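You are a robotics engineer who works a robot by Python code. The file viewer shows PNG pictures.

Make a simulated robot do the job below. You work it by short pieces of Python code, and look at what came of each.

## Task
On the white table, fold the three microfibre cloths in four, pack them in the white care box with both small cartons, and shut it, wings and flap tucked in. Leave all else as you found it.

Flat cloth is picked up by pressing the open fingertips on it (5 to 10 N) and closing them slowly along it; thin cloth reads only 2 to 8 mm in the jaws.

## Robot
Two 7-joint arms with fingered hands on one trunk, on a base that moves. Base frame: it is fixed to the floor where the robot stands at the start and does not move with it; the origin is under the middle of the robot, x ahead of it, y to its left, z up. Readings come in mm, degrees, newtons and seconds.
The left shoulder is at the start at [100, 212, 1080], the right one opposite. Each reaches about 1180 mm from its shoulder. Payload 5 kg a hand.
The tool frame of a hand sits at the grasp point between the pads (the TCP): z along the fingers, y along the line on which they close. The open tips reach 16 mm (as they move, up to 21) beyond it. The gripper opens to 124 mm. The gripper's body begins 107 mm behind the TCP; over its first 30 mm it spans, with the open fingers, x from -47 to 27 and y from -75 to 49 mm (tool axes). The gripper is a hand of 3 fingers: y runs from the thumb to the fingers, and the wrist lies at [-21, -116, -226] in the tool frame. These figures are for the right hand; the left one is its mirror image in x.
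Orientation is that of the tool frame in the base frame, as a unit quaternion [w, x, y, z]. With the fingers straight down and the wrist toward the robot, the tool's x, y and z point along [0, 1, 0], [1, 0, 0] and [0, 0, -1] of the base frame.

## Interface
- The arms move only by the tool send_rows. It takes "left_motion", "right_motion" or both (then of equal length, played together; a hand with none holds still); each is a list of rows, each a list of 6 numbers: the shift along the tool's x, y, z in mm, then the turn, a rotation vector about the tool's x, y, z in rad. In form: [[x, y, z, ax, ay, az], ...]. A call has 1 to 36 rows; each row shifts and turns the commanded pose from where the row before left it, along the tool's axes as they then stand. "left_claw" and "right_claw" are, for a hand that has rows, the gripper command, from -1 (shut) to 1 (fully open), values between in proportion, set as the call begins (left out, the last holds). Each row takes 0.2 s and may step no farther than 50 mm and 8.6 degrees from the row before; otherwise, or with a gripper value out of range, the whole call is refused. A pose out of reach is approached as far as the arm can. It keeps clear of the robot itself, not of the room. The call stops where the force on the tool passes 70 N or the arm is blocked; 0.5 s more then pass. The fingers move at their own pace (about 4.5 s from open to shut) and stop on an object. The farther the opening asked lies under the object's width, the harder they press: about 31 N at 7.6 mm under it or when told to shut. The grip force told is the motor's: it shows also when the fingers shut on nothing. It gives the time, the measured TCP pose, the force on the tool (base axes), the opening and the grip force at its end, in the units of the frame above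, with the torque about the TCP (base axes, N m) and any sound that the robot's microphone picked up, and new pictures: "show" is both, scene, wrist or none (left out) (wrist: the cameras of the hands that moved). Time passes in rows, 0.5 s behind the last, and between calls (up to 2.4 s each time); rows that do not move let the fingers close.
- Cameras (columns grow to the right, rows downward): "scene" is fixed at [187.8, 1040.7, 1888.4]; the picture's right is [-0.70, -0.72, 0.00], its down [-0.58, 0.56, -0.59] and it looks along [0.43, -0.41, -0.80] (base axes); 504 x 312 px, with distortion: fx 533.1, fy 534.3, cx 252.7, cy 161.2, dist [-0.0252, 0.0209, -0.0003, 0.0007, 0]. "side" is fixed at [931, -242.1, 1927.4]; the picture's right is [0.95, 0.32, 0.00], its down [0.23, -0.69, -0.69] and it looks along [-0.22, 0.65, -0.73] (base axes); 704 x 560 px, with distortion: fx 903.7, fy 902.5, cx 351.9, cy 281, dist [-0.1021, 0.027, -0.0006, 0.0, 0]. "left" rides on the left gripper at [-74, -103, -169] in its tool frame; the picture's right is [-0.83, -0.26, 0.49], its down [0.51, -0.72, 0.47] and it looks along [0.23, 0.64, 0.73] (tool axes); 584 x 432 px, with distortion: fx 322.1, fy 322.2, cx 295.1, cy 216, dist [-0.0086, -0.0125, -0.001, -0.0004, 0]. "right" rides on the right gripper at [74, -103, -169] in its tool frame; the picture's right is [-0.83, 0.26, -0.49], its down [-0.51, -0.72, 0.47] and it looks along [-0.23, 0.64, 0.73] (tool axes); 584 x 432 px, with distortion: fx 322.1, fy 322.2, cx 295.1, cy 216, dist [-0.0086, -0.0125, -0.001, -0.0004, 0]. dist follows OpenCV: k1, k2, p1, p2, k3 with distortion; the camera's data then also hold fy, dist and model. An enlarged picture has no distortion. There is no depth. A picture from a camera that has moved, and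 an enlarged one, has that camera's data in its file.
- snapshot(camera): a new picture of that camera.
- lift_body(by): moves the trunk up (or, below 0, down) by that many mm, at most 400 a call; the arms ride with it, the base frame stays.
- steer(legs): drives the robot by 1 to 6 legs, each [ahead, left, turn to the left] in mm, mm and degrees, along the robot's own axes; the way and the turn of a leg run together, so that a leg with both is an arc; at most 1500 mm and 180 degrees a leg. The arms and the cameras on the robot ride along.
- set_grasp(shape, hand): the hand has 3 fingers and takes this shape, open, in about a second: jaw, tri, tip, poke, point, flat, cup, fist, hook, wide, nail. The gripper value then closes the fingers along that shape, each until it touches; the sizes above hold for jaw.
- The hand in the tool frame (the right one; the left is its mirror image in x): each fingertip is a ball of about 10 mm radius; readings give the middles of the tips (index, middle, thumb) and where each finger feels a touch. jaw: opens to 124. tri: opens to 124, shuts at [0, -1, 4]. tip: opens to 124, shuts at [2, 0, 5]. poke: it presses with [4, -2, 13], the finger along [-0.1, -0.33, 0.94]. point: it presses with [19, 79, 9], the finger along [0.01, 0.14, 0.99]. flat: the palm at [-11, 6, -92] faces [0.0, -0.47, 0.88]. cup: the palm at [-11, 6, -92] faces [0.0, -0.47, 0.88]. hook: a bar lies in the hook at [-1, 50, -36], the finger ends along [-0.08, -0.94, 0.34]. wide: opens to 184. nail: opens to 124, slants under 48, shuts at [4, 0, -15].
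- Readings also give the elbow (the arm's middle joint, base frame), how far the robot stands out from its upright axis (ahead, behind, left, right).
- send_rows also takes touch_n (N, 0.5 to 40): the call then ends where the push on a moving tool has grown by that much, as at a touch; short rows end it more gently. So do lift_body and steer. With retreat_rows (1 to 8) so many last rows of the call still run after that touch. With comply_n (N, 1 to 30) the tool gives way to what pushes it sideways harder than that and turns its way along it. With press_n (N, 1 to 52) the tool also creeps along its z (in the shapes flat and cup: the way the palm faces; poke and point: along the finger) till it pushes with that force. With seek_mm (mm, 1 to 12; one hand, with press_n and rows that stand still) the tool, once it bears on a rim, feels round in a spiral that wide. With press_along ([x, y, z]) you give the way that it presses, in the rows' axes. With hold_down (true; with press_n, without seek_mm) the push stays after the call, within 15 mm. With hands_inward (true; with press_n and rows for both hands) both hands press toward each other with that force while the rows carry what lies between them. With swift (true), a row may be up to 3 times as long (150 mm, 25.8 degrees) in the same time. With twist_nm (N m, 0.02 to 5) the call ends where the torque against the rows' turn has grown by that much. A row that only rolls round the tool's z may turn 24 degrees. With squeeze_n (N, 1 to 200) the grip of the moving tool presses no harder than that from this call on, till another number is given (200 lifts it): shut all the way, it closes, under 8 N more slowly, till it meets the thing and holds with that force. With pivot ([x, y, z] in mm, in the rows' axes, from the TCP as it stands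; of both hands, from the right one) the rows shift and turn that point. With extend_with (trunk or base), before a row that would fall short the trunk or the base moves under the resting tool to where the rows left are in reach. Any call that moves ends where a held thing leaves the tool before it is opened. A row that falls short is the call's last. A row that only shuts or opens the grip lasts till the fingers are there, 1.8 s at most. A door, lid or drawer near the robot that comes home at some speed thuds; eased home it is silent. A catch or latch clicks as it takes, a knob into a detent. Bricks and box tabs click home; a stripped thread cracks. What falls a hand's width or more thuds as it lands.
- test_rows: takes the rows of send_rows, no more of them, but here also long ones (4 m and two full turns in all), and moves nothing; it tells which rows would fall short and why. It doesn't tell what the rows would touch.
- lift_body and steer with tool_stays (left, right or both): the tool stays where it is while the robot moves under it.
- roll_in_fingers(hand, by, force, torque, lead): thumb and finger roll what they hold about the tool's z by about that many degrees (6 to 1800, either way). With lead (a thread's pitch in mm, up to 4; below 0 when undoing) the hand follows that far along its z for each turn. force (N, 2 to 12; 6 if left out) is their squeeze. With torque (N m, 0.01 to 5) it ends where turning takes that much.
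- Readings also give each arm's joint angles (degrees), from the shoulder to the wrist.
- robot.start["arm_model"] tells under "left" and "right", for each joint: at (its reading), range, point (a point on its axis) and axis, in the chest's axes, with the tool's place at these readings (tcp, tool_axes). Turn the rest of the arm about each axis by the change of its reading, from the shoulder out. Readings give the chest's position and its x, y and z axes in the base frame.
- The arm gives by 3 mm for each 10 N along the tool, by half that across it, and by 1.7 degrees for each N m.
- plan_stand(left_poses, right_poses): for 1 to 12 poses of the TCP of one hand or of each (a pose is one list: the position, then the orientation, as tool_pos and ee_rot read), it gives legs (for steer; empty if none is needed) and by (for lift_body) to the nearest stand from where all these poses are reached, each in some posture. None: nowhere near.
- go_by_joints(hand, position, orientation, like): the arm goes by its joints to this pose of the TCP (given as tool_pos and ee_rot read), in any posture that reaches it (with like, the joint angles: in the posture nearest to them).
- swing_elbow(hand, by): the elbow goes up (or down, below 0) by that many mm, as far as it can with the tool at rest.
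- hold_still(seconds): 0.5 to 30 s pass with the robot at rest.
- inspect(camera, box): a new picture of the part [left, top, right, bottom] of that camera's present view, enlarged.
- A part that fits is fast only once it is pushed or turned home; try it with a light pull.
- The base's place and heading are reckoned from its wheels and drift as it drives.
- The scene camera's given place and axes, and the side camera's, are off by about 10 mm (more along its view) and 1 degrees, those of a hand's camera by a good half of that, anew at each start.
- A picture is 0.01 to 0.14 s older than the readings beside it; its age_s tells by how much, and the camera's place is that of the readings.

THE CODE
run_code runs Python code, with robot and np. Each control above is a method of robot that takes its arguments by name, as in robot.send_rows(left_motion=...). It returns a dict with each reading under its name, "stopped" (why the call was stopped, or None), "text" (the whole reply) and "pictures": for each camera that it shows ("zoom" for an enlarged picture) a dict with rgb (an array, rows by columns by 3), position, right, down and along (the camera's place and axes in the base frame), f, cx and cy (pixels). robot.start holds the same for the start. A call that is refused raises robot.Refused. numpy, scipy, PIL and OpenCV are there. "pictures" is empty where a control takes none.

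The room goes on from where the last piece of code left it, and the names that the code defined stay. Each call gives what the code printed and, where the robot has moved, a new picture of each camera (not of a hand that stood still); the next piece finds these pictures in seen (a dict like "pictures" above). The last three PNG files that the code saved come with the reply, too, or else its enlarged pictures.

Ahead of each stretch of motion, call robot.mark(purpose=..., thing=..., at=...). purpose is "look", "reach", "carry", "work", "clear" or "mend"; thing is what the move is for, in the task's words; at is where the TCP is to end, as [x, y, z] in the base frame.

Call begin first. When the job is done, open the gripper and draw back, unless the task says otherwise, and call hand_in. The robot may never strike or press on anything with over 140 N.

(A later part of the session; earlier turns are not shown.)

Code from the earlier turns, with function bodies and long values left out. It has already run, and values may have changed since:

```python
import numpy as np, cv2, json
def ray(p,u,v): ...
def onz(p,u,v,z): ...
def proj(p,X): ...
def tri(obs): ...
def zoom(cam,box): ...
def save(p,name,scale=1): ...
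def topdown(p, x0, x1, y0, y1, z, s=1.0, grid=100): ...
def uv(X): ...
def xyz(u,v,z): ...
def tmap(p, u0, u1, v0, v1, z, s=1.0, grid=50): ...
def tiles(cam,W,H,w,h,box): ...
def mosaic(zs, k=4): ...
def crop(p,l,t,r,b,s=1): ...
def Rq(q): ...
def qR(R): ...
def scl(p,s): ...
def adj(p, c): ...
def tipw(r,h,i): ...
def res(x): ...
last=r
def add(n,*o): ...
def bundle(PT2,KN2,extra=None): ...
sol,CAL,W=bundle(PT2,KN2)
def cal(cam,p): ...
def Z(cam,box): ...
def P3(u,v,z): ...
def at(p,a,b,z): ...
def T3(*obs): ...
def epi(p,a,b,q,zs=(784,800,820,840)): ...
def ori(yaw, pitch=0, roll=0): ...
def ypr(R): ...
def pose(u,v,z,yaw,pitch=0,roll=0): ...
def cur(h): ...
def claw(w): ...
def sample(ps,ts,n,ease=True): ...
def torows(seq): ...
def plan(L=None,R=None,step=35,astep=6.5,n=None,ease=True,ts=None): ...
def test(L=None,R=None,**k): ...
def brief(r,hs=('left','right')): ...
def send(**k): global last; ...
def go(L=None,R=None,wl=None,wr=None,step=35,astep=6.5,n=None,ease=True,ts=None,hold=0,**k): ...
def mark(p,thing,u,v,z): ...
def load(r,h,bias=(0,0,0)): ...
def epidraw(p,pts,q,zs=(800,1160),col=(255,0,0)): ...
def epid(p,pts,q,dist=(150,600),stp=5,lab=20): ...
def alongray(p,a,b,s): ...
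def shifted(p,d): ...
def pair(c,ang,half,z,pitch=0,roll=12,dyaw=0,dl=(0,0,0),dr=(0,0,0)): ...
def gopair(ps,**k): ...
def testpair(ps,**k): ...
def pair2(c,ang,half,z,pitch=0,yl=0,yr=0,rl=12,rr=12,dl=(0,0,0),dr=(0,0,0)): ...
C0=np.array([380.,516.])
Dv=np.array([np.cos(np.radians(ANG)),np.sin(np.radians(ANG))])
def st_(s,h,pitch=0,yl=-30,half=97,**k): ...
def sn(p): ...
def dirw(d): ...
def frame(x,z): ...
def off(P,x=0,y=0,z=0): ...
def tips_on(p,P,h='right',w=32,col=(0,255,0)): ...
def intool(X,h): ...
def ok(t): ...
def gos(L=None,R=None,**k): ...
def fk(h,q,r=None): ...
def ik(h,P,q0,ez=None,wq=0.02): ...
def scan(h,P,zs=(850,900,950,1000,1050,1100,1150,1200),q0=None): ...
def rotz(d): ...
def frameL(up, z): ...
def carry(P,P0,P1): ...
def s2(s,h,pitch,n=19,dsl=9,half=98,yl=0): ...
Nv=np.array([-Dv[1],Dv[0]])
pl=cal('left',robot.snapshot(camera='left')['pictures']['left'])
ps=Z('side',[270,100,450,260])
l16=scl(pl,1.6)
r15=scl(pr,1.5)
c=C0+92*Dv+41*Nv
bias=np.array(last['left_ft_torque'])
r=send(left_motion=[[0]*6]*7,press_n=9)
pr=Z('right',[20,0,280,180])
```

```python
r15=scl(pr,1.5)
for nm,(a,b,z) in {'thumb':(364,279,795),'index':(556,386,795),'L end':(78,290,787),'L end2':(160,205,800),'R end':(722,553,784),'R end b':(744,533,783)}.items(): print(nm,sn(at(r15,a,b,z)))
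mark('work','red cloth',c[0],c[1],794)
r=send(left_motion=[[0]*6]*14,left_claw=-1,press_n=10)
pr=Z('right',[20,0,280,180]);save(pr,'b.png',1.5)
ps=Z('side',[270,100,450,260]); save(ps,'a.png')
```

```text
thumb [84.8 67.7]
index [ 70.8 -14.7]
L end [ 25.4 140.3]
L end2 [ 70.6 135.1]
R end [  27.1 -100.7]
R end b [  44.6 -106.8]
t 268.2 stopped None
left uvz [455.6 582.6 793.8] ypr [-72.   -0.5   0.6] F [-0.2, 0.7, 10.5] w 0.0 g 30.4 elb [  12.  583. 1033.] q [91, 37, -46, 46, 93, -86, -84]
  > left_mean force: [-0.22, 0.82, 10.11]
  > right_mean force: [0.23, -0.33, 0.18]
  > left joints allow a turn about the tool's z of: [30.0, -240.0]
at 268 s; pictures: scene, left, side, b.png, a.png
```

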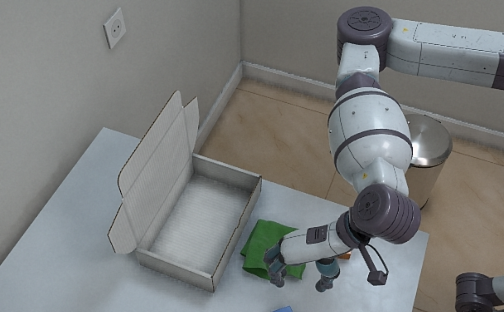

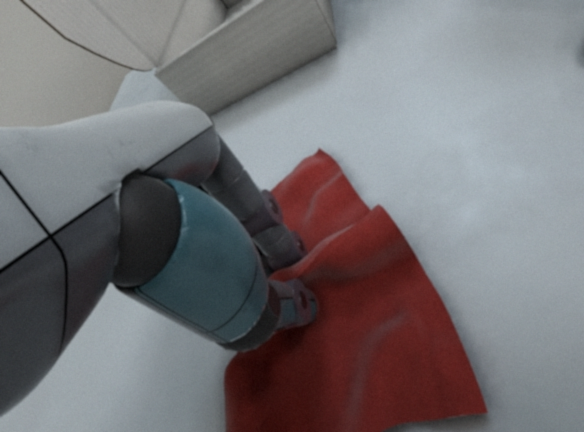

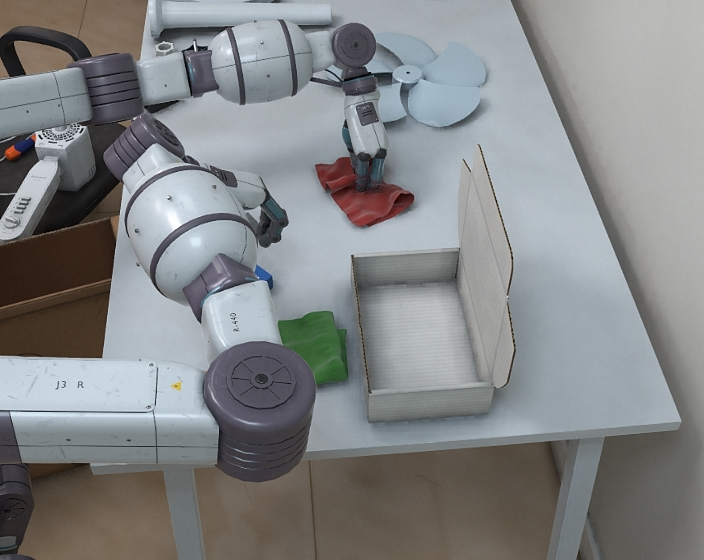

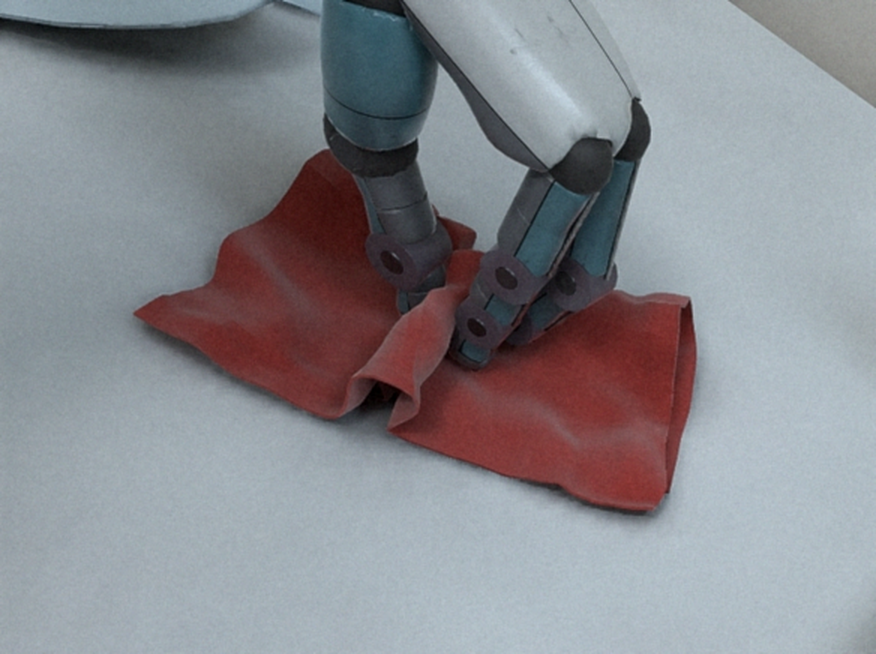

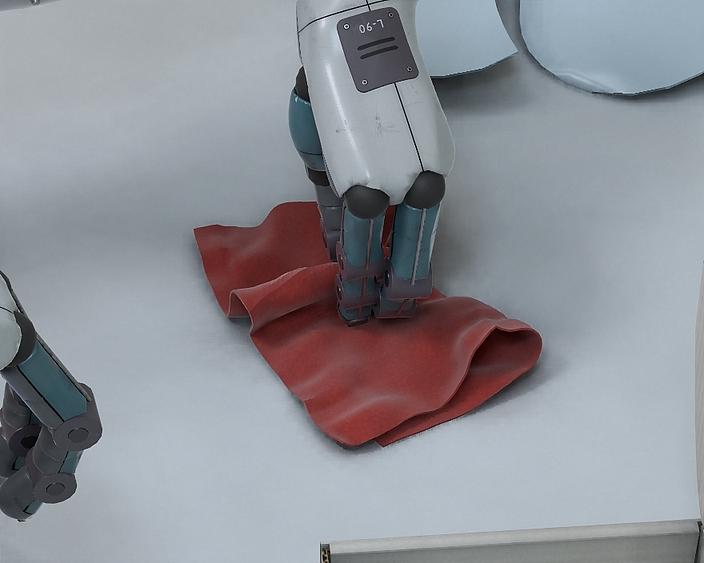

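```python
mark('carry','red cloth',235,635,806)
Lp=[pose(452,586,880,-72,0,0),pose(400,650,935,-78,0,0),pose(290,760,930,-88,0,0),pose(240,785,915,-90,0,0)]
r=gos(L=Lp,step=22,hold=2)
pr=cal('right',robot.snapshot(camera='right')['pictures']['right']);save(pr,'b.png',1.5)
ps=Z('side',[170,40,320,190]); save(ps,'a.png')
```

```text
24 rows: every row is in reach
left fingertips at the last pose, as now bent (base frame): [[238.0, 1102.0, 905.0], [255.0, 1111.0, 905.0], [237.0, 1124.0, 906.0]]
t 273.5 stopped None
left uvz [239.5 785.8 910. ] ypr [-89.8  -0.   -0.2] F [0.0, 0.1, 0.0] w 0.0 g 31.3 elb [-122.  686. 1092.] q [90, 59, -42, 53, 100, -111, -106]
  > left_mean force: [-0.19, -0.03, -0.13]
  > right_mean force: [0.09, -0.34, -0.09]
  > left joints allow a turn about the tool's z of: [70.0, -270.0]
at 274 s; pictures: scene, left, side, b.png, a.png
```

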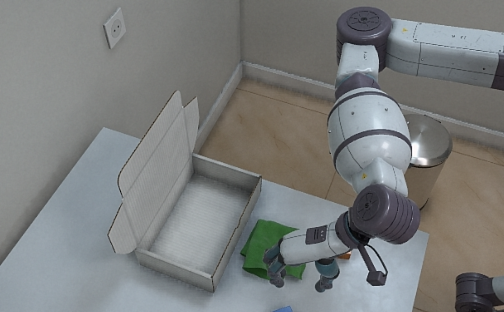

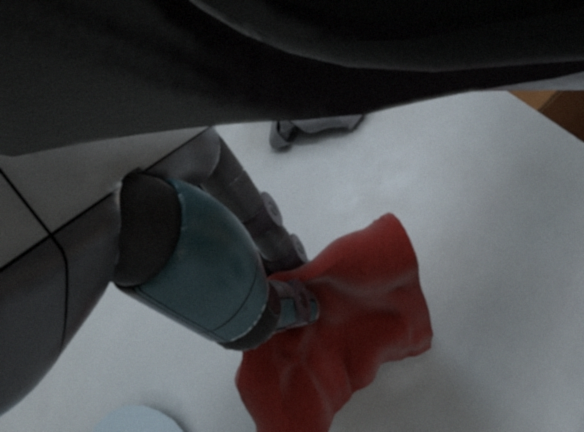

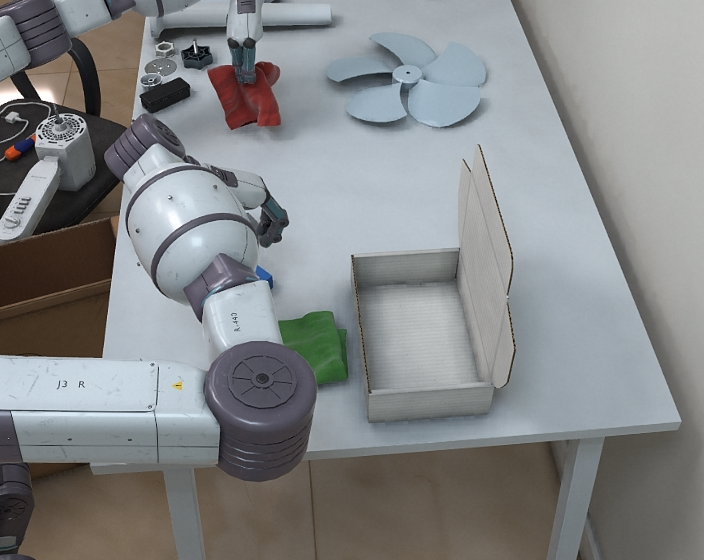

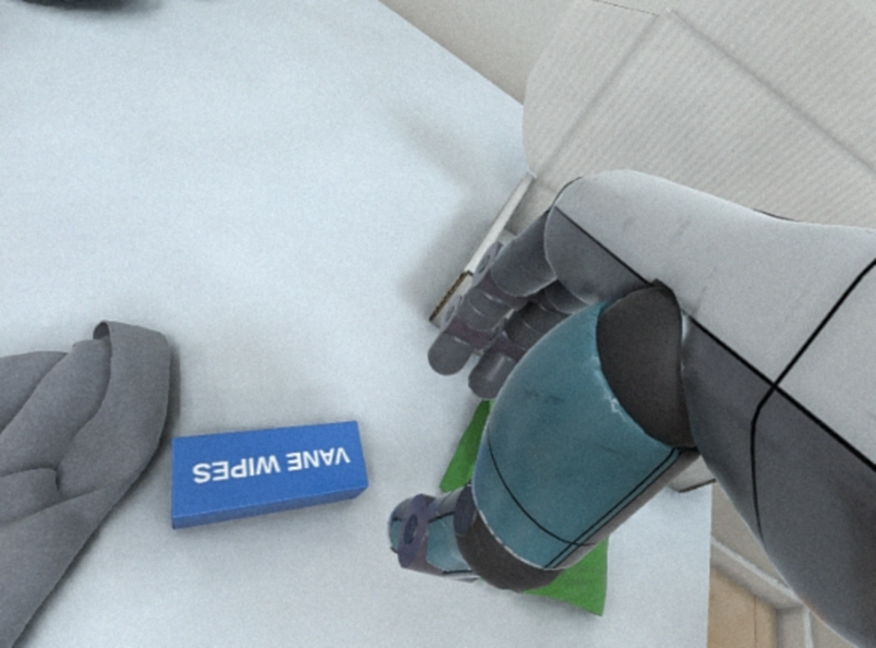

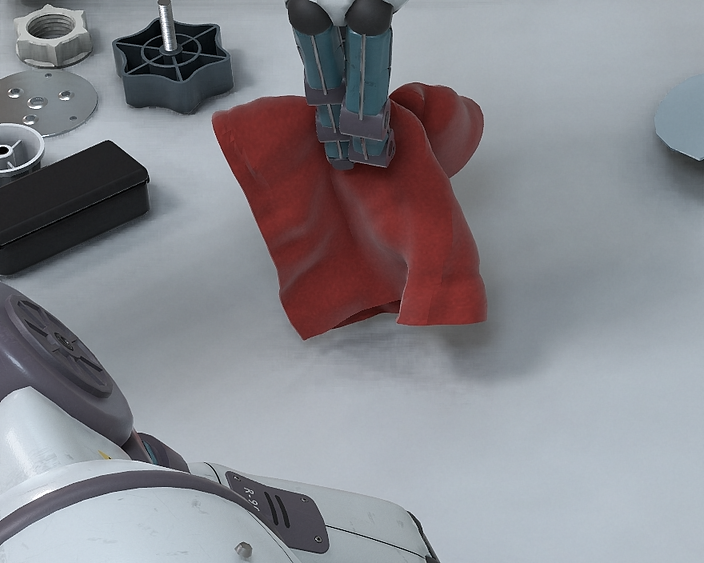

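```python
T=np.array([239.5,785.8,910])
for nm,(a,b) in {'f corner':(305,340),'f crease':(485,320),'f crease in':(398,323),'t crease':(483,115),'ridge end':(213,115),'ridge crease':(395,97)}.items():
    print(nm,[(z,at(ps,a,b,z)[:2].round(0).tolist(),round(np.linalg.norm(at(ps,a,b,z)-T))) for z in (800,820,840,860,880,900,920)])
pl=Z('left',[200,190,480,432]);save(pl,'b.png',1.5)
```

```text
f corner [(800, [207.0, 756.0], 119), (820, [209.0, 729.0], 111), (840, [211.0, 703.0], 112), (860, [213.0, 677.0], 123), (880, [215.0, 650.0], 141), (900, [217.0, 624.0], 164), (920, [219.0, 597.0], 190)]
f crease [(800, [305.0, 765.0], 130), (820, [306.0, 739.0], 121), (840, [306.0, 712.0], 121), (860, [306.0, 686.0], 130), (880, [306.0, 659.0], 146), (900, [306.0, 632.0], 167), (920, [306.0, 606.0], 192)]
f crease in [(800, [258.0, 767.0], 113), (820, [259.0, 740.0], 103), (840, [260.0, 713.0], 103), (860, [261.0, 687.0], 113), (880, [262.0, 660.0], 131), (900, [263.0, 634.0], 154), (920, [264.0, 607.0], 181)]
t crease [(800, [311.0, 963.0], 220), (820, [311.0, 933.0], 187), (840, [311.0, 903.0], 154), (860, [311.0, 873.0], 123), (880, [311.0, 842.0], 96), (900, [311.0, 812.0], 77), (920, [311.0, 782.0], 73)]
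ridge end [(800, [153.0, 976.0], 236), (820, [156.0, 946.0], 202), (840, [159.0, 916.0], 168), (860, [161.0, 885.0], 136), (880, [164.0, 855.0], 106), (900, [167.0, 825.0], 83), (920, [170.0, 794.0], 71)]
ridge crease [(800, [260.0, 986.0], 229), (820, [261.0, 955.0], 193), (840, [262.0, 925.0], 157), (860, [263.0, 894.0], 122), (880, [264.0, 864.0], 87), (900, [265.0, 833.0], 55), (920, [266.0, 803.0], 33)]
at 274 s; pictures: b.png
```

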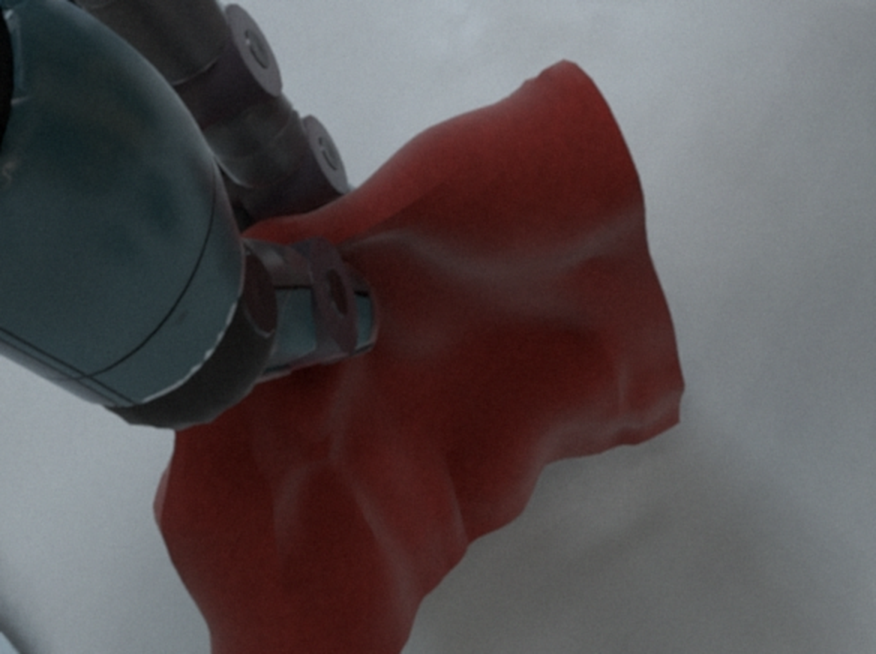

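```python
La=[pose(239,772,906,-90,-22,0),pose(238,748,886,-90,-38,0)]
Lb=[pose(238,705,850,-90,-40,0),pose(238,652,810,-90,-34,0)]
t=test(L=La+Lb,step=16,astep=5)
mark('work','red cloth',238,652,810)
if ok(t): r=go(L=La,step=16,astep=5)
ps=Z('side',[170,40,320,190]); save(ps,'a.png')
pl=cal('left',robot.snapshot(camera='left')['pictures']['left']); save(pl,'b.png',1.5)
```

```text
20 rows: every row is in reach
left fingertips at the last pose, as now bent (base frame): [[290.0, 983.0, 805.0], [306.0, 991.0, 804.0], [290.0, 1001.0, 817.0]]
t 276.3 stopped None
left uvz [237.4 747.8 885.8] ypr [-90.3 -37.6   0.2] F [-0.8, 1.1, 0.2] w 0.0 g 30.8 elb [-184.  706. 1096.] q [84, 66, -50, 88, 76, -96, -86]
  > left joints allow a turn about the tool's z of: [120.0, -290.0]
at 277 s; pictures: scene, left, side, a.png, b.png
```

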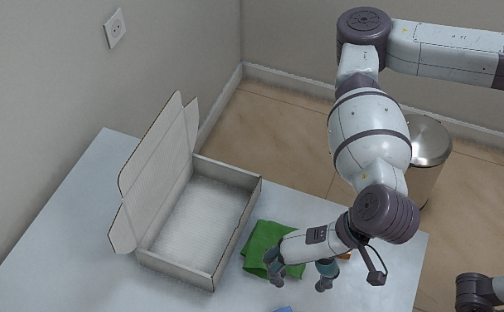

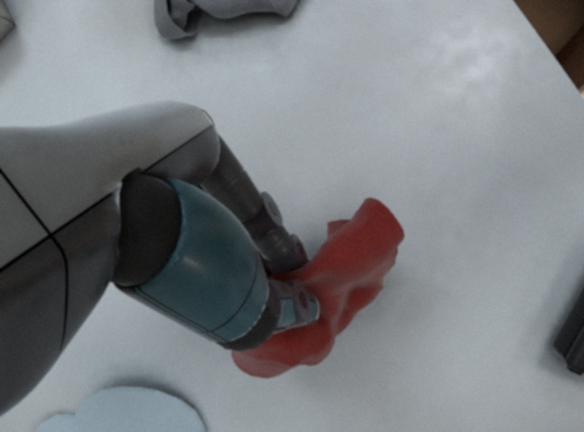

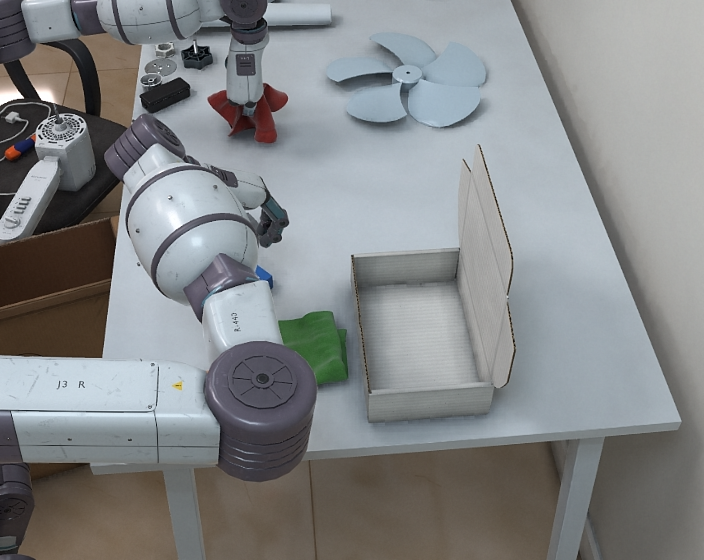

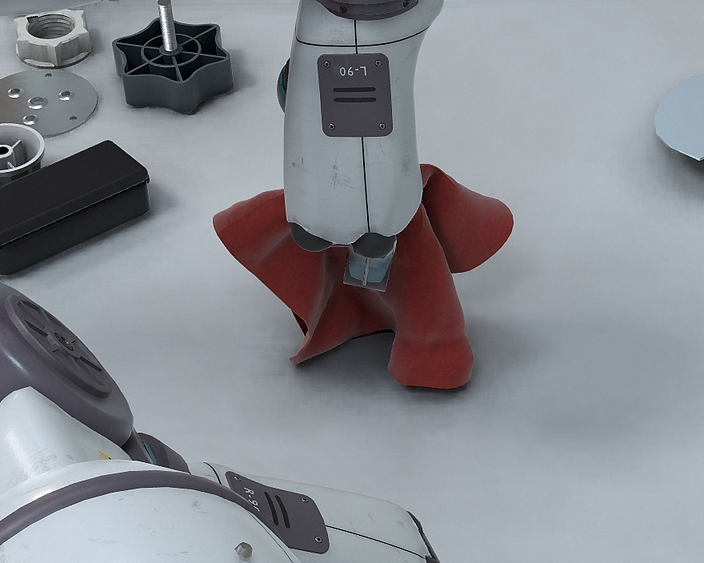

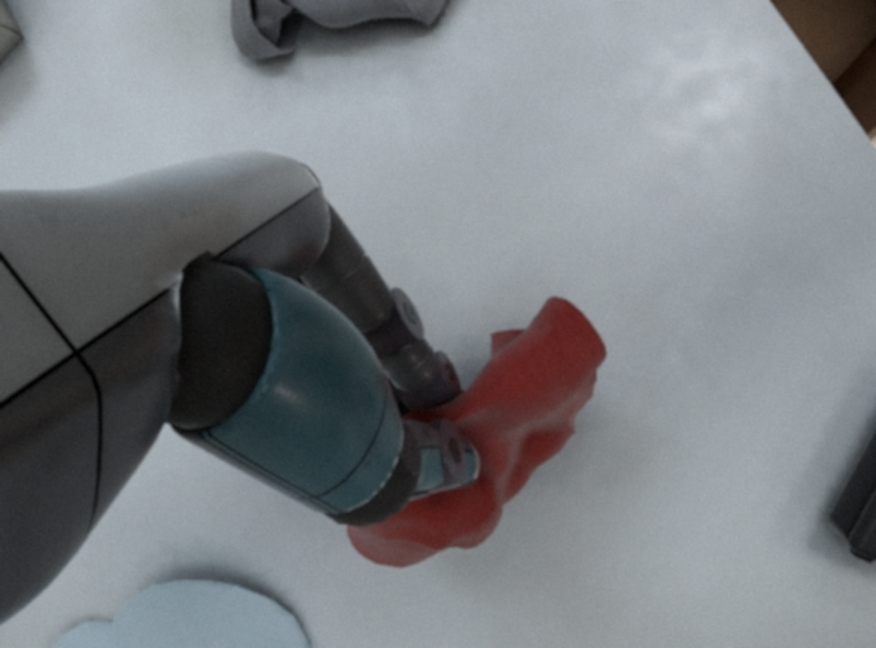

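```python
print(at(ps,295,362,785),at(ps,430,388,785),at(ps,365,335,785))
Lb=[pose(238,712,878,-90,-40,0),pose(238,672,850,-90,-40,0),pose(238,632,811,-90,-34,0)]
r=gos(L=Lb,step=15,astep=5)
ps=Z('side',[170,60,320,210]); save(ps,'a.png')
pl=cal('left',robot.snapshot(camera='left')['pictures']['left']); save(pl,'b.png',1.5)
```

```text
[200.2 756.4 785. ] [273.3 727.4 785. ] [238.7 777.3 785. ]
13 rows: every row is in reach
left fingertips at the last pose, as now bent (base frame): [[299.0, 966.0, 805.0], [315.0, 974.0, 805.0], [299.0, 984.0, 817.0]]
t 279.5 stopped None
left uvz [238.9 631.6 810.6] ypr [-89.8 -34.4  -0.3] F [-0.6, 1.0, 0.7] w 0.0 g 31.8 elb [-172.  693. 1058.] q [79, 63, -52, 96, 75, -91, -73]
  > left joints allow a turn about the tool's z of: [130.0, -250.0]
at 280 s; pictures: scene, left, side, a.png, b.png
```

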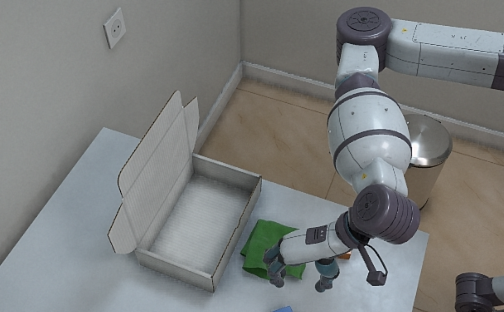

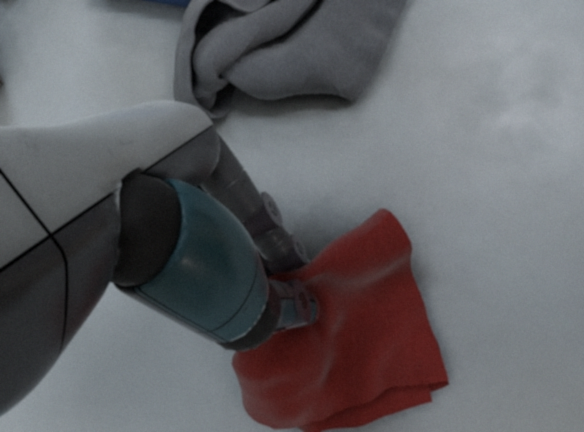

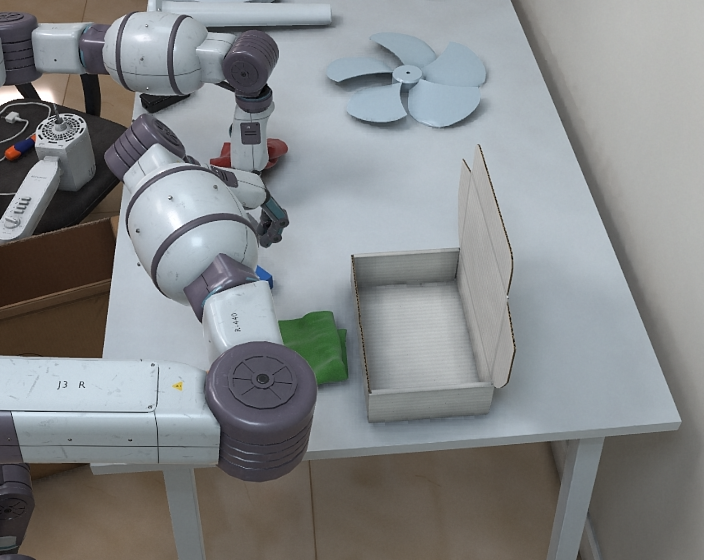

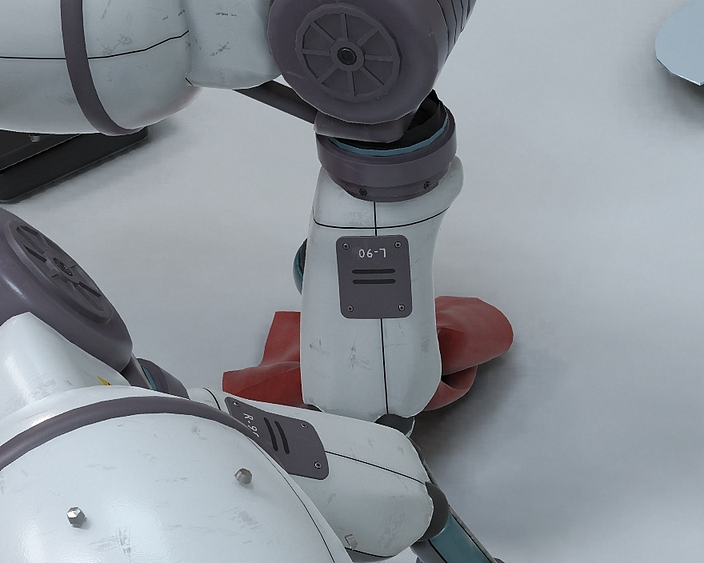

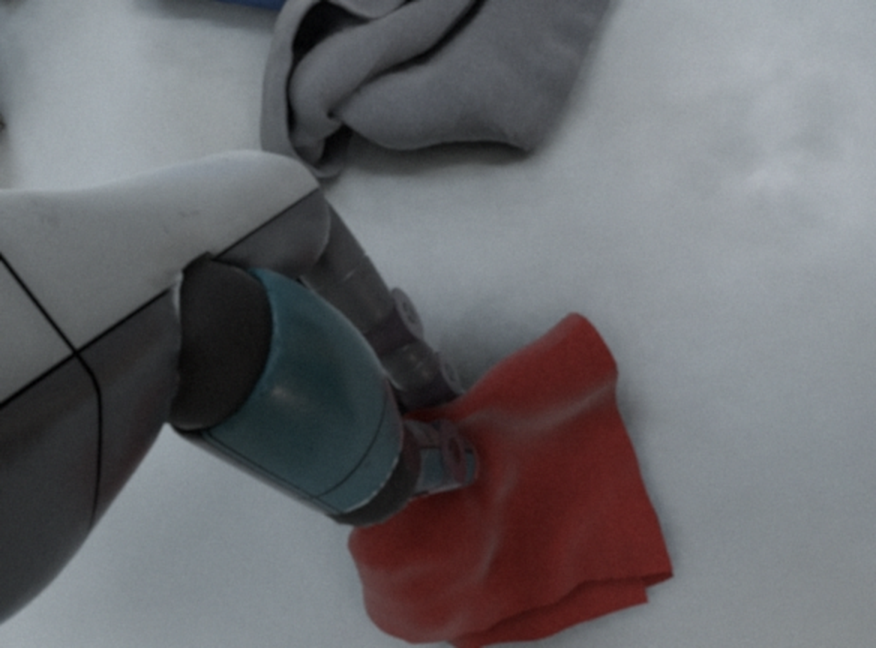

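```python
mark('clear','red cloth',250,570,900)
La=[pose(238,631,814,-90,-34,0)]
Lb=[pose(238,598,840,-90,-34,0),pose(250,585,900,-85,-20,0)]
t=test(L=La+Lb,step=16)
if ok(t):
    r=go(L=La,wl=28,n=4,hold=1)
    r=go(L=Lb,step=16,hold=2)
ps=Z('side',[170,60,320,210]); save(ps,'a.png')
pl=cal('left',robot.snapshot(camera='left')['pictures']['left']); save(pl,'b.png',1.5)
```

```text
9 rows: every row is in reach
left fingertips at the last pose, as now bent (base frame): [[328.0, 927.0, 894.0], [344.0, 936.0, 895.0], [326.0, 946.0, 902.0]]
t 280.7 stopped None
left uvz [238.2 631.8 814.1] ypr [-90.3 -34.   -0. ] F [-0.9, 1.0, 0.4] w 29.0 g 0.2 elb [-174.  694. 1059.] q [79, 63, -52, 97, 76, -91, -74]
  > left joints allow a turn about the tool's z of: [130.0, -250.0]
t 283.0 stopped None
left uvz [249.9 585.7 900.6] ypr [-84.6 -19.7   0.2] F [-0.5, 0.3, 0.5] w 29.3 g 0.1 elb [-163.  694. 1075.] q [82, 62, -46, 96, 91, -95, -68]
  > left_mean force: [-0.35, 0.26, 0.49]
  > right_mean force: [0.31, -0.41, 0.15]
  > left joints allow a turn about the tool's z of: [120.0, -150.0]
at 283 s; pictures: scene, left, side, a.png, b.png
```

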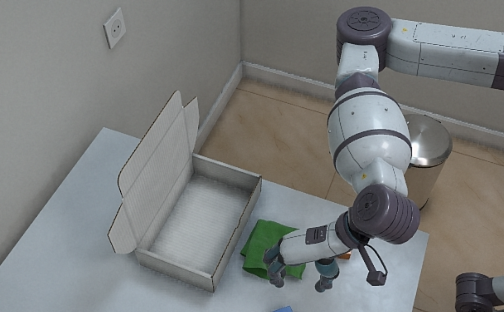

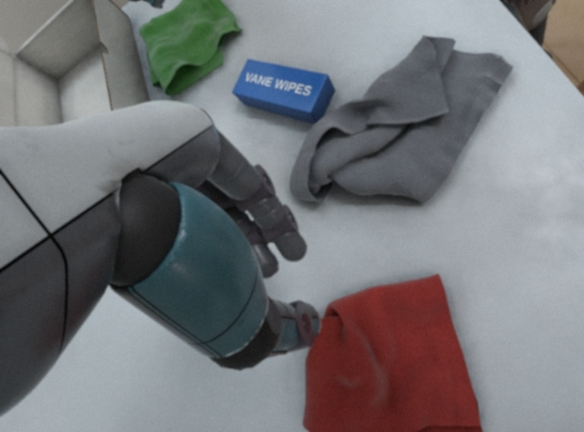

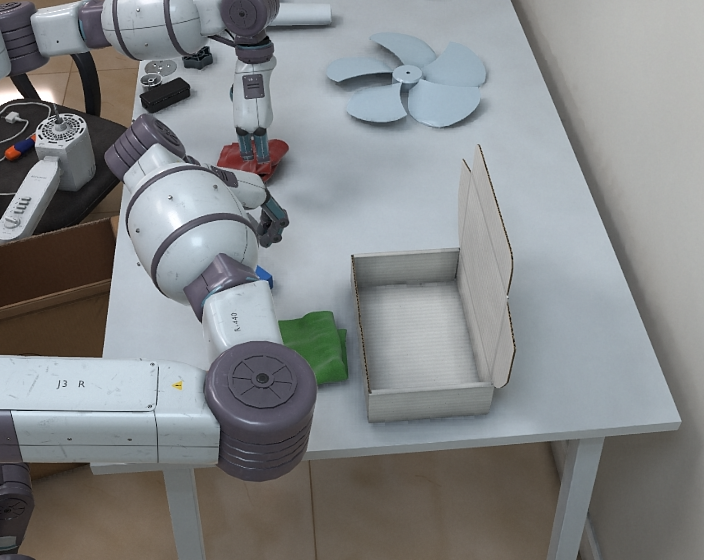

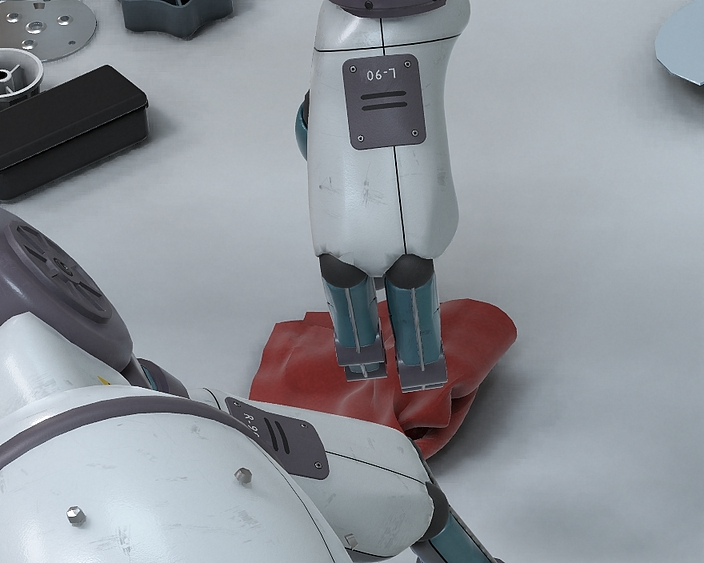

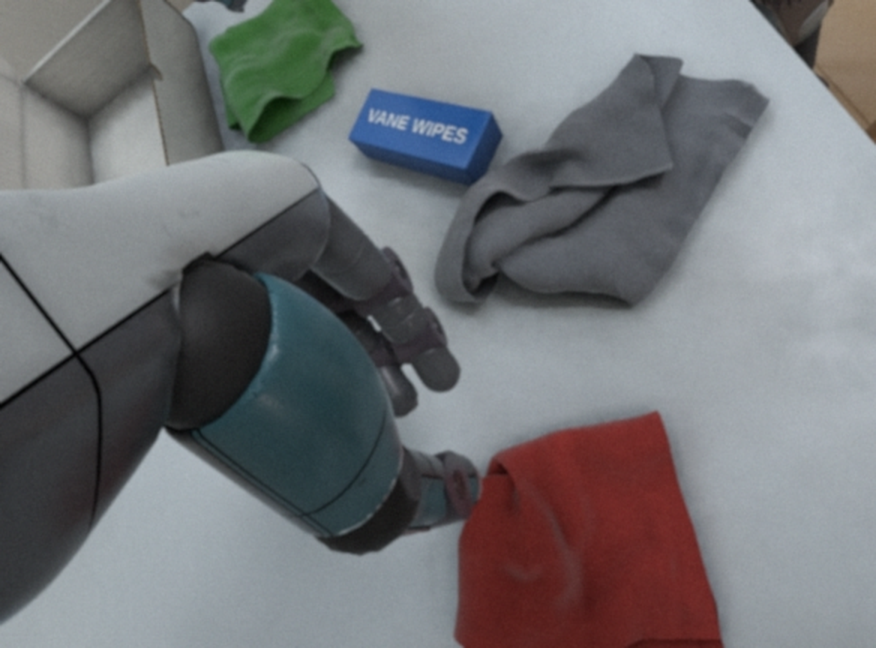

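```python
pg=Z('left',[275,20,535,220]);save(pg,'a.png',1.6)
save(tmap(pg,0,300,360,600,795,3,25),'b.png')
pr=Z('right',[0,190,200,432]);save(pr,'c.png',1.5)
print([k for k in W.keys()] if isinstance(W,dict) else W)
```

```text
['nft', 'fft', 'nbt', 'fbt', 'nw', 'fw', 'nc', 'fc', 'nfb', 'ffb', 'tc', 'o1', 'o2', 'o3', 'o4', 'b1', 'b2', 'b3', 'b4', 'b2b', 'G2', 'G1', 'G3', 'R1', 'R2', 'R3', 'R4', 'Y2', 't0']
at 283 s; pictures: a.png, b.png, c.png
```

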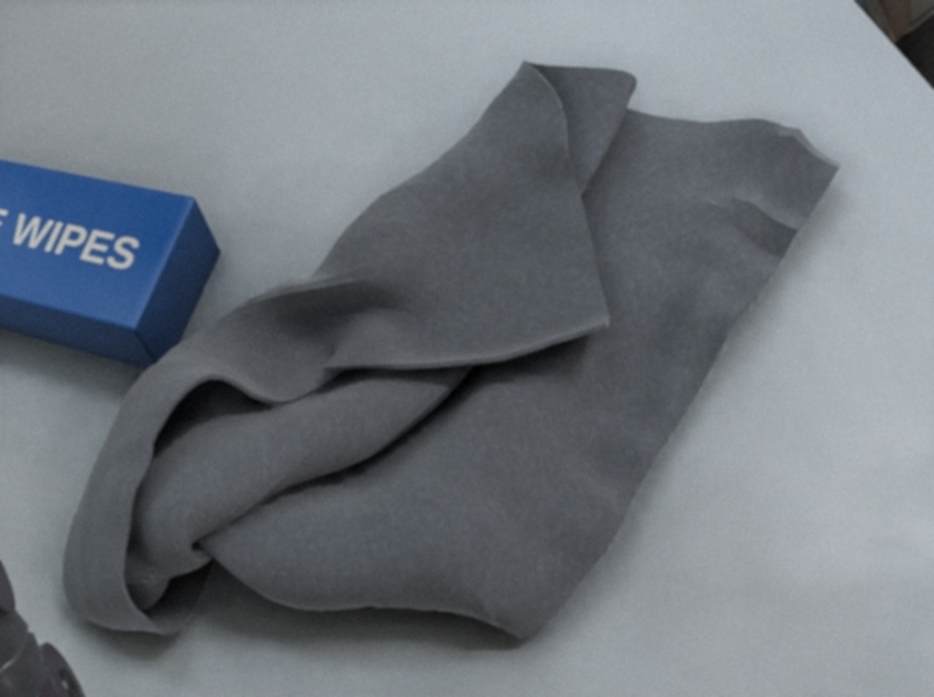

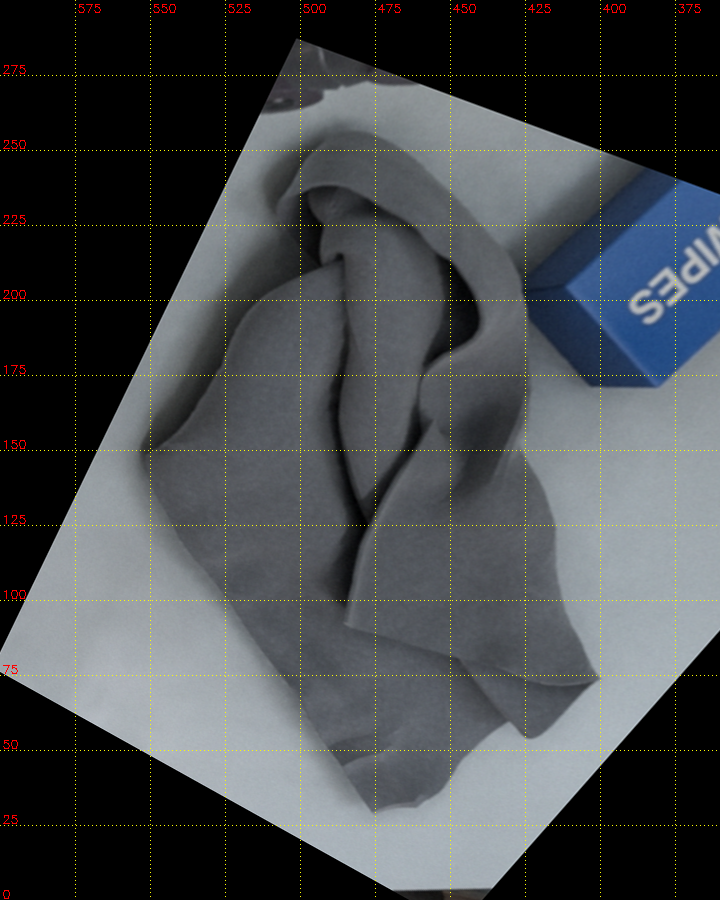

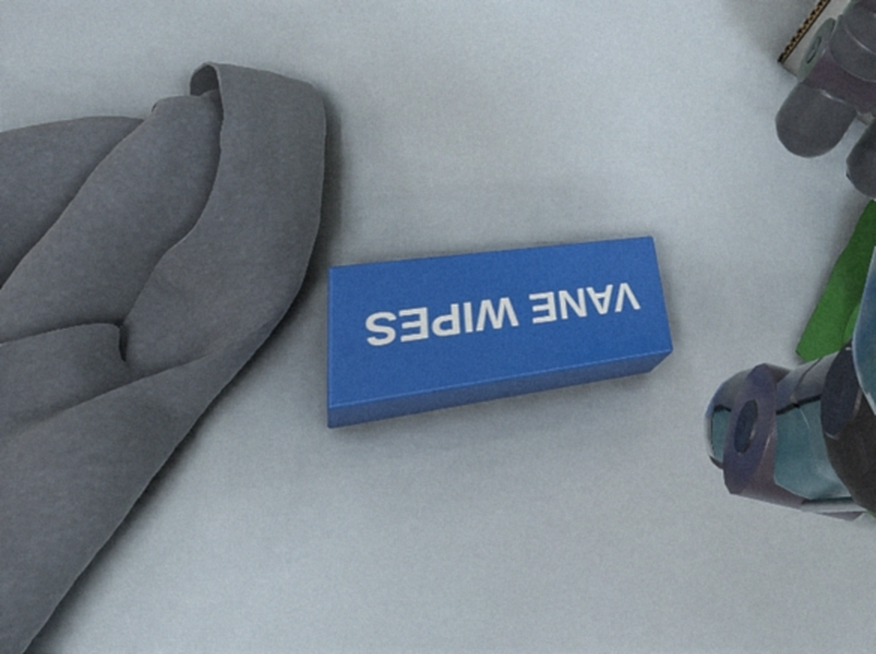

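```python
print(W['Y2'], uv(W['Y2']) if np.ndim(W['Y2'])==1 else '')
for pit in (35,45,52):
    for yw in (-11,-35):
        print('pitch',pit,'yaw',yw);scan('left',pose(110,460,818,yw,pit,0),(900,1000,1100,1200),q0=[37,64,-13,106,33,-31,46])
```

```text
[239.3 777.2 811.8] [ 99.9 483.9 811.8]
pitch 35 yaw -11
900 [-9, 39, 22, 134, 62, -27, -19] 0.0 [-548.  518.  901.]
1000 [-18, 55, 20, 134, 35, -13, 16] 0.0 [-536.  607. 1001.]
1100 [-30, 69, 22, 134, -36, -13, 94] 0.1 [-492.  671. 1097.]
1200 [-66, 82, 50, 134, -61, -26, 126] 0.1 [-422.  710. 1185.]
pitch 35 yaw -35
900 [142, 102, -147, 124, -2, 17, 61] 3.0 [-445.  700. 1144.]
1000 [142, 102, -147, 124, -1, 17, 59] 1.7 [-442.  701. 1146.]
1100 [141, 102, -147, 123, 1, 17, 57] 0.5 [-440.  702. 1147.]
1200 [83, 96, -96, 123, 36, 20, 26] 0.1 [-393.  718. 1208.]
pitch 45 yaw -11
900 [-12, 37, 21, 131, 87, -16, -47] 0.1 [-565.  499.  900.]
1000 [-18, 51, 17, 131, 21, 0, 26] 0.3 [-554.  584.  983.]
1100 [-30, 70, 17, 131, 94, 22, -39] 0.1 [-488.  674. 1099.]
1200 [-66, 84, 43, 131, 97, 38, -36] 0.1 [-406.  715. 1180.]
pitch 45 yaw -35
900 [134, 98, -147, 120, 33, 30, 24] 2.0 [-419.  710. 1163.]
1000 [134, 98, -147, 120, 34, 30, 24] 1.2 [-417.  710. 1163.]
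1100 [134, 98, -147, 120, 34, 30, 23] 0.5 [-416.  711. 1164.]
1200 [54, 94, -73, 120, 48, 36, 12] 0.1 [-372.  722. 1207.]
pitch 52 yaw -11
900 [-13, 37, 19, 128, -49, 12, 88] 0.1 [-571.  497.  904.]
1000 [-20, 54, 13, 128, 54, 13, -8] 0.0 [-547.  598.  998.]
1100 [-28, 72, 10, 128, 81, 32, -28] 0.0 [-476.  679. 1099.]
1200 [-66, 88, 39, 128, 89, 49, -31] 0.1 [-383.  720. 1176.]
pitch 52 yaw -35
900 [128, 94, -147, 117, 45, 42, 13] 1.0 [-388.  718. 1172.]
1000 [128, 94, -147, 117, 45, 42, 13] 0.6 [-387.  718. 1172.]
1100 [128, 93, -147, 117, 45, 42, 13] 0.3 [-386.  719. 1172.]
1200 [15, 93, -38, 117, 52, 46, 7] 0.0 [-354.  725. 1199.]
at 283 s; pictures: none, as the robot has not moved
```

```python
Gy=pose(112,466,815,-11,42,0)
PGy=pose(55,477,842,-11,42,0)
Lp=[pose(150,545,915,-50,12,0),PGy]
t=test(L=Lp,step=25,astep=6)
t=test(L=Lp+[pose(75,473,816,-11,42,0),Gy,pose(125,465,900,-8,35,0),pose(230,480,1060,0,15,-8),pose(345,500,1135,10,0,-15)],step=48,astep=8)
def track(h,poses,q0=None,**k):
    rows,seqs=plan(**({'L':poses} if h=='left' else {'R':poses}),**k)
    q=np.array(last[h+'_joint angles'] if q0 is None else q0,float)
    for P in seqs[h][1:]:
        q,e,el=ik(h,P,q);print(uv(P[0]).round(0),np.round(q).astype(int).tolist(),round(e,1),el.round(0))
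track('left',Lp+[Gy],step=40,astep=8)
```

```text
21 rows: every row is in reach
left fingertips at the last pose, as now bent (base frame): [[223.0, 749.0, 854.0], [218.0, 772.0, 853.0], [185.0, 749.0, 823.0]]
32 rows: every row is in reach
left fingertips at the last pose, as now bent (base frame): [[482.0, 897.0, 1131.0], [469.0, 915.0, 1125.0], [437.0, 877.0, 1131.0]]
[248. 585. 901.] [82, 63, -45, 96, 91, -94, -68] 0.0 [-167.  696. 1076.]
[241. 583. 904.] [81, 64, -44, 97, 93, -92, -66] 0.0 [-179.  700. 1078.]
[230. 580. 907.] [78, 67, -43, 99, 96, -89, -64] 0.0 [-200.  706. 1084.]
[215. 575. 911.] [75, 71, -41, 101, 101, -83, -61] 0.0 [-231.  714. 1096.]
[199. 568. 913.] [70, 76, -39, 104, 107, -74, -59] 0.0 [-268.  721. 1116.]
[182. 561. 914.] [66, 82, -39, 107, 113, -65, -58] 0.0 [-304.  726. 1146.]
[166. 554. 915.] [62, 88, -41, 110, 121, -54, -60] 0.0 [-337.  727. 1183.]
[150. 545. 915.] [61, 94, -45, 113, 131, -44, -64] 0.0 [-363.  724. 1221.]
[133. 535. 912.] [63, 99, -54, 119, 141, -31, -71] 0.0 [-391.  716. 1257.]
[114. 521. 904.] [71, 103, -67, 124, 153, -21, -83] 0.0 [-419.  707. 1271.]
[ 94. 507. 892.] [89, 105, -89, 129, 164, -13, -96] 0.0 [-457.  697. 1251.]
[ 76. 494. 878.] [116, 110, -117, 133, 164, -8, -101] 0.0 [-507.  677. 1197.]
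[ 63. 483. 862.] [133, 117, -135, 135, 163, -5, -105] 0.0 [-553.  644. 1134.]
[ 56. 477. 847.] [144, 126, -147, 136, 161, -3, -109] 0.0 [-591.  598. 1068.]
[ 63. 475. 834.] [144, 126, -147, 135, 164, -2, -111] 17.4 [-591.  596. 1065.]
[ 88. 470. 824.] [130, 106, -147, 133, 96, 25, -38] 0.0 [-480.  687. 1154.]
[106. 467. 817.] [129, 100, -147, 132, 100, 29, -39] 0.0 [-441.  703. 1164.]
[112. 466. 815.] [128, 99, -147, 131, 101, 31, -40] 0.0 [-429.  707. 1166.]
at 283 s; pictures: scene, side
```

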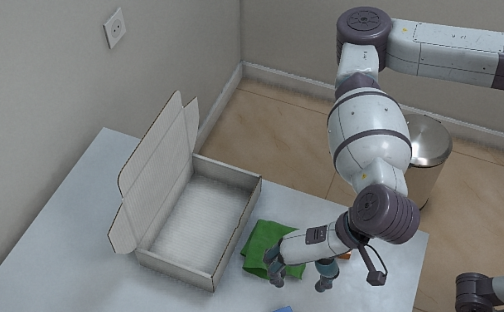

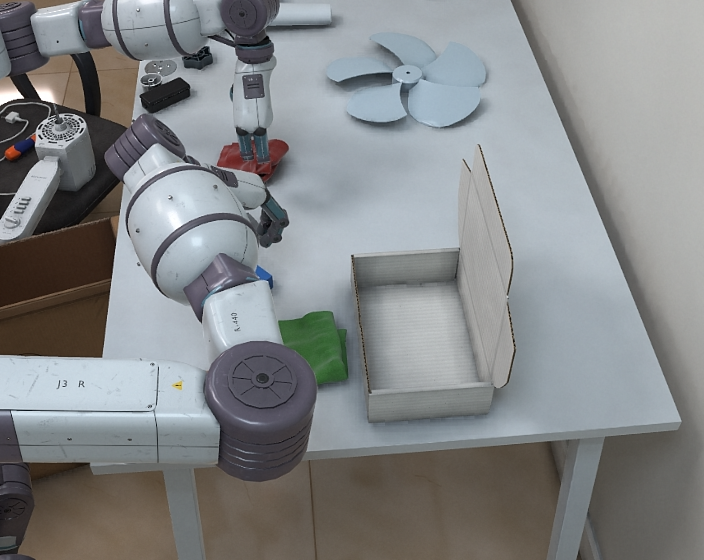

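```python
mark('reach','grey cloth',112,466,815)
r=gos(L=[pose(150,545,915,-50,12,0),pose(110,515,895,-33,27,0)],step=25,astep=6,wl=30)
pl1=cal('left',robot.snapshot(camera='left')['pictures']['left']); save(pl1,'b.png',1.5)
```

```text
16 rows: every row is in reach
left fingertips at the last pose, as now bent (base frame): [[258.0, 798.0, 901.0], [261.0, 821.0, 901.0], [215.0, 813.0, 881.0]]
t 286.6 stopped None
left uvz [109.4 514.8 894.9] ypr [-33.   27.1  -0.2] F [-0.3, -0.8, -0.4] w 30.2 g 0.1 elb [-444.  703. 1241.] q [90, 103, -88, 125, 164, -18, -94]
  > left joints allow a turn about the tool's z of: [170.0, -70.0]
at 287 s; pictures: scene, left, side, b.png
```

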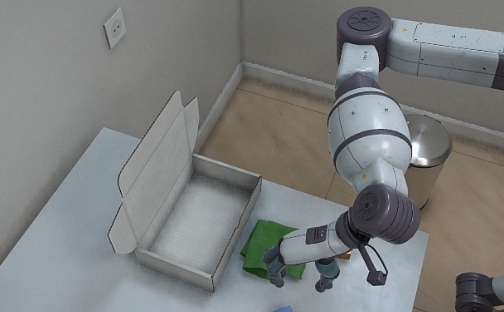

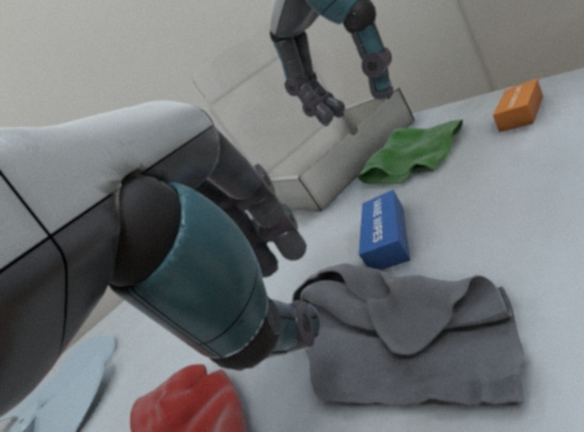

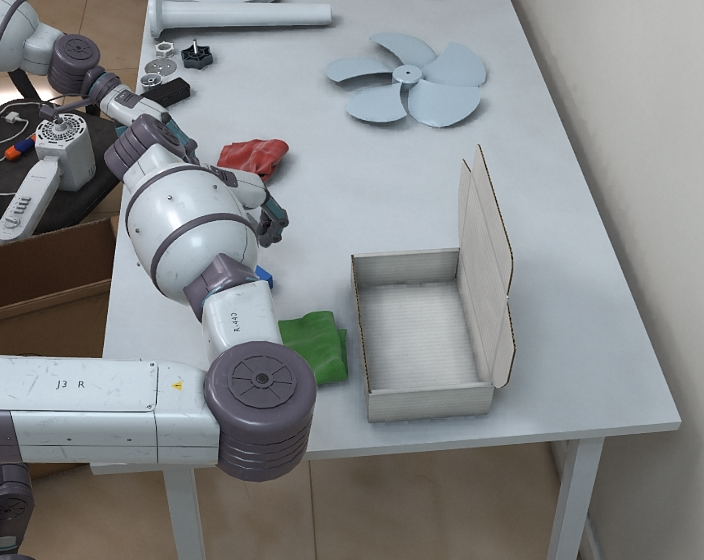

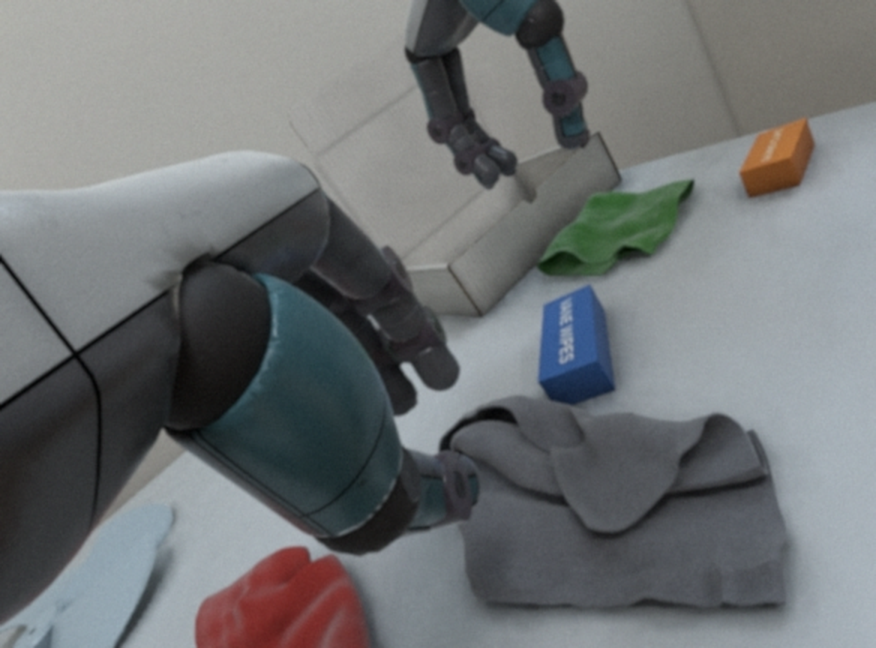

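```python
pg2=Z('left',[340,250,540,420]);save(pg2,'a.png',1.6)
g16=scl(pg,1.6)
save(epid(g16,[(608,325),(584,195),(555,95),(527,63),(470,366),(330,368),(838,166)],scl(pg2,1.6),(250,480),5,50),'b.png')
ps=Z('side',[200,125,310,195]);save(ps,'c.png')
```

```text
at 287 s; pictures: a.png, b.png, c.png
```

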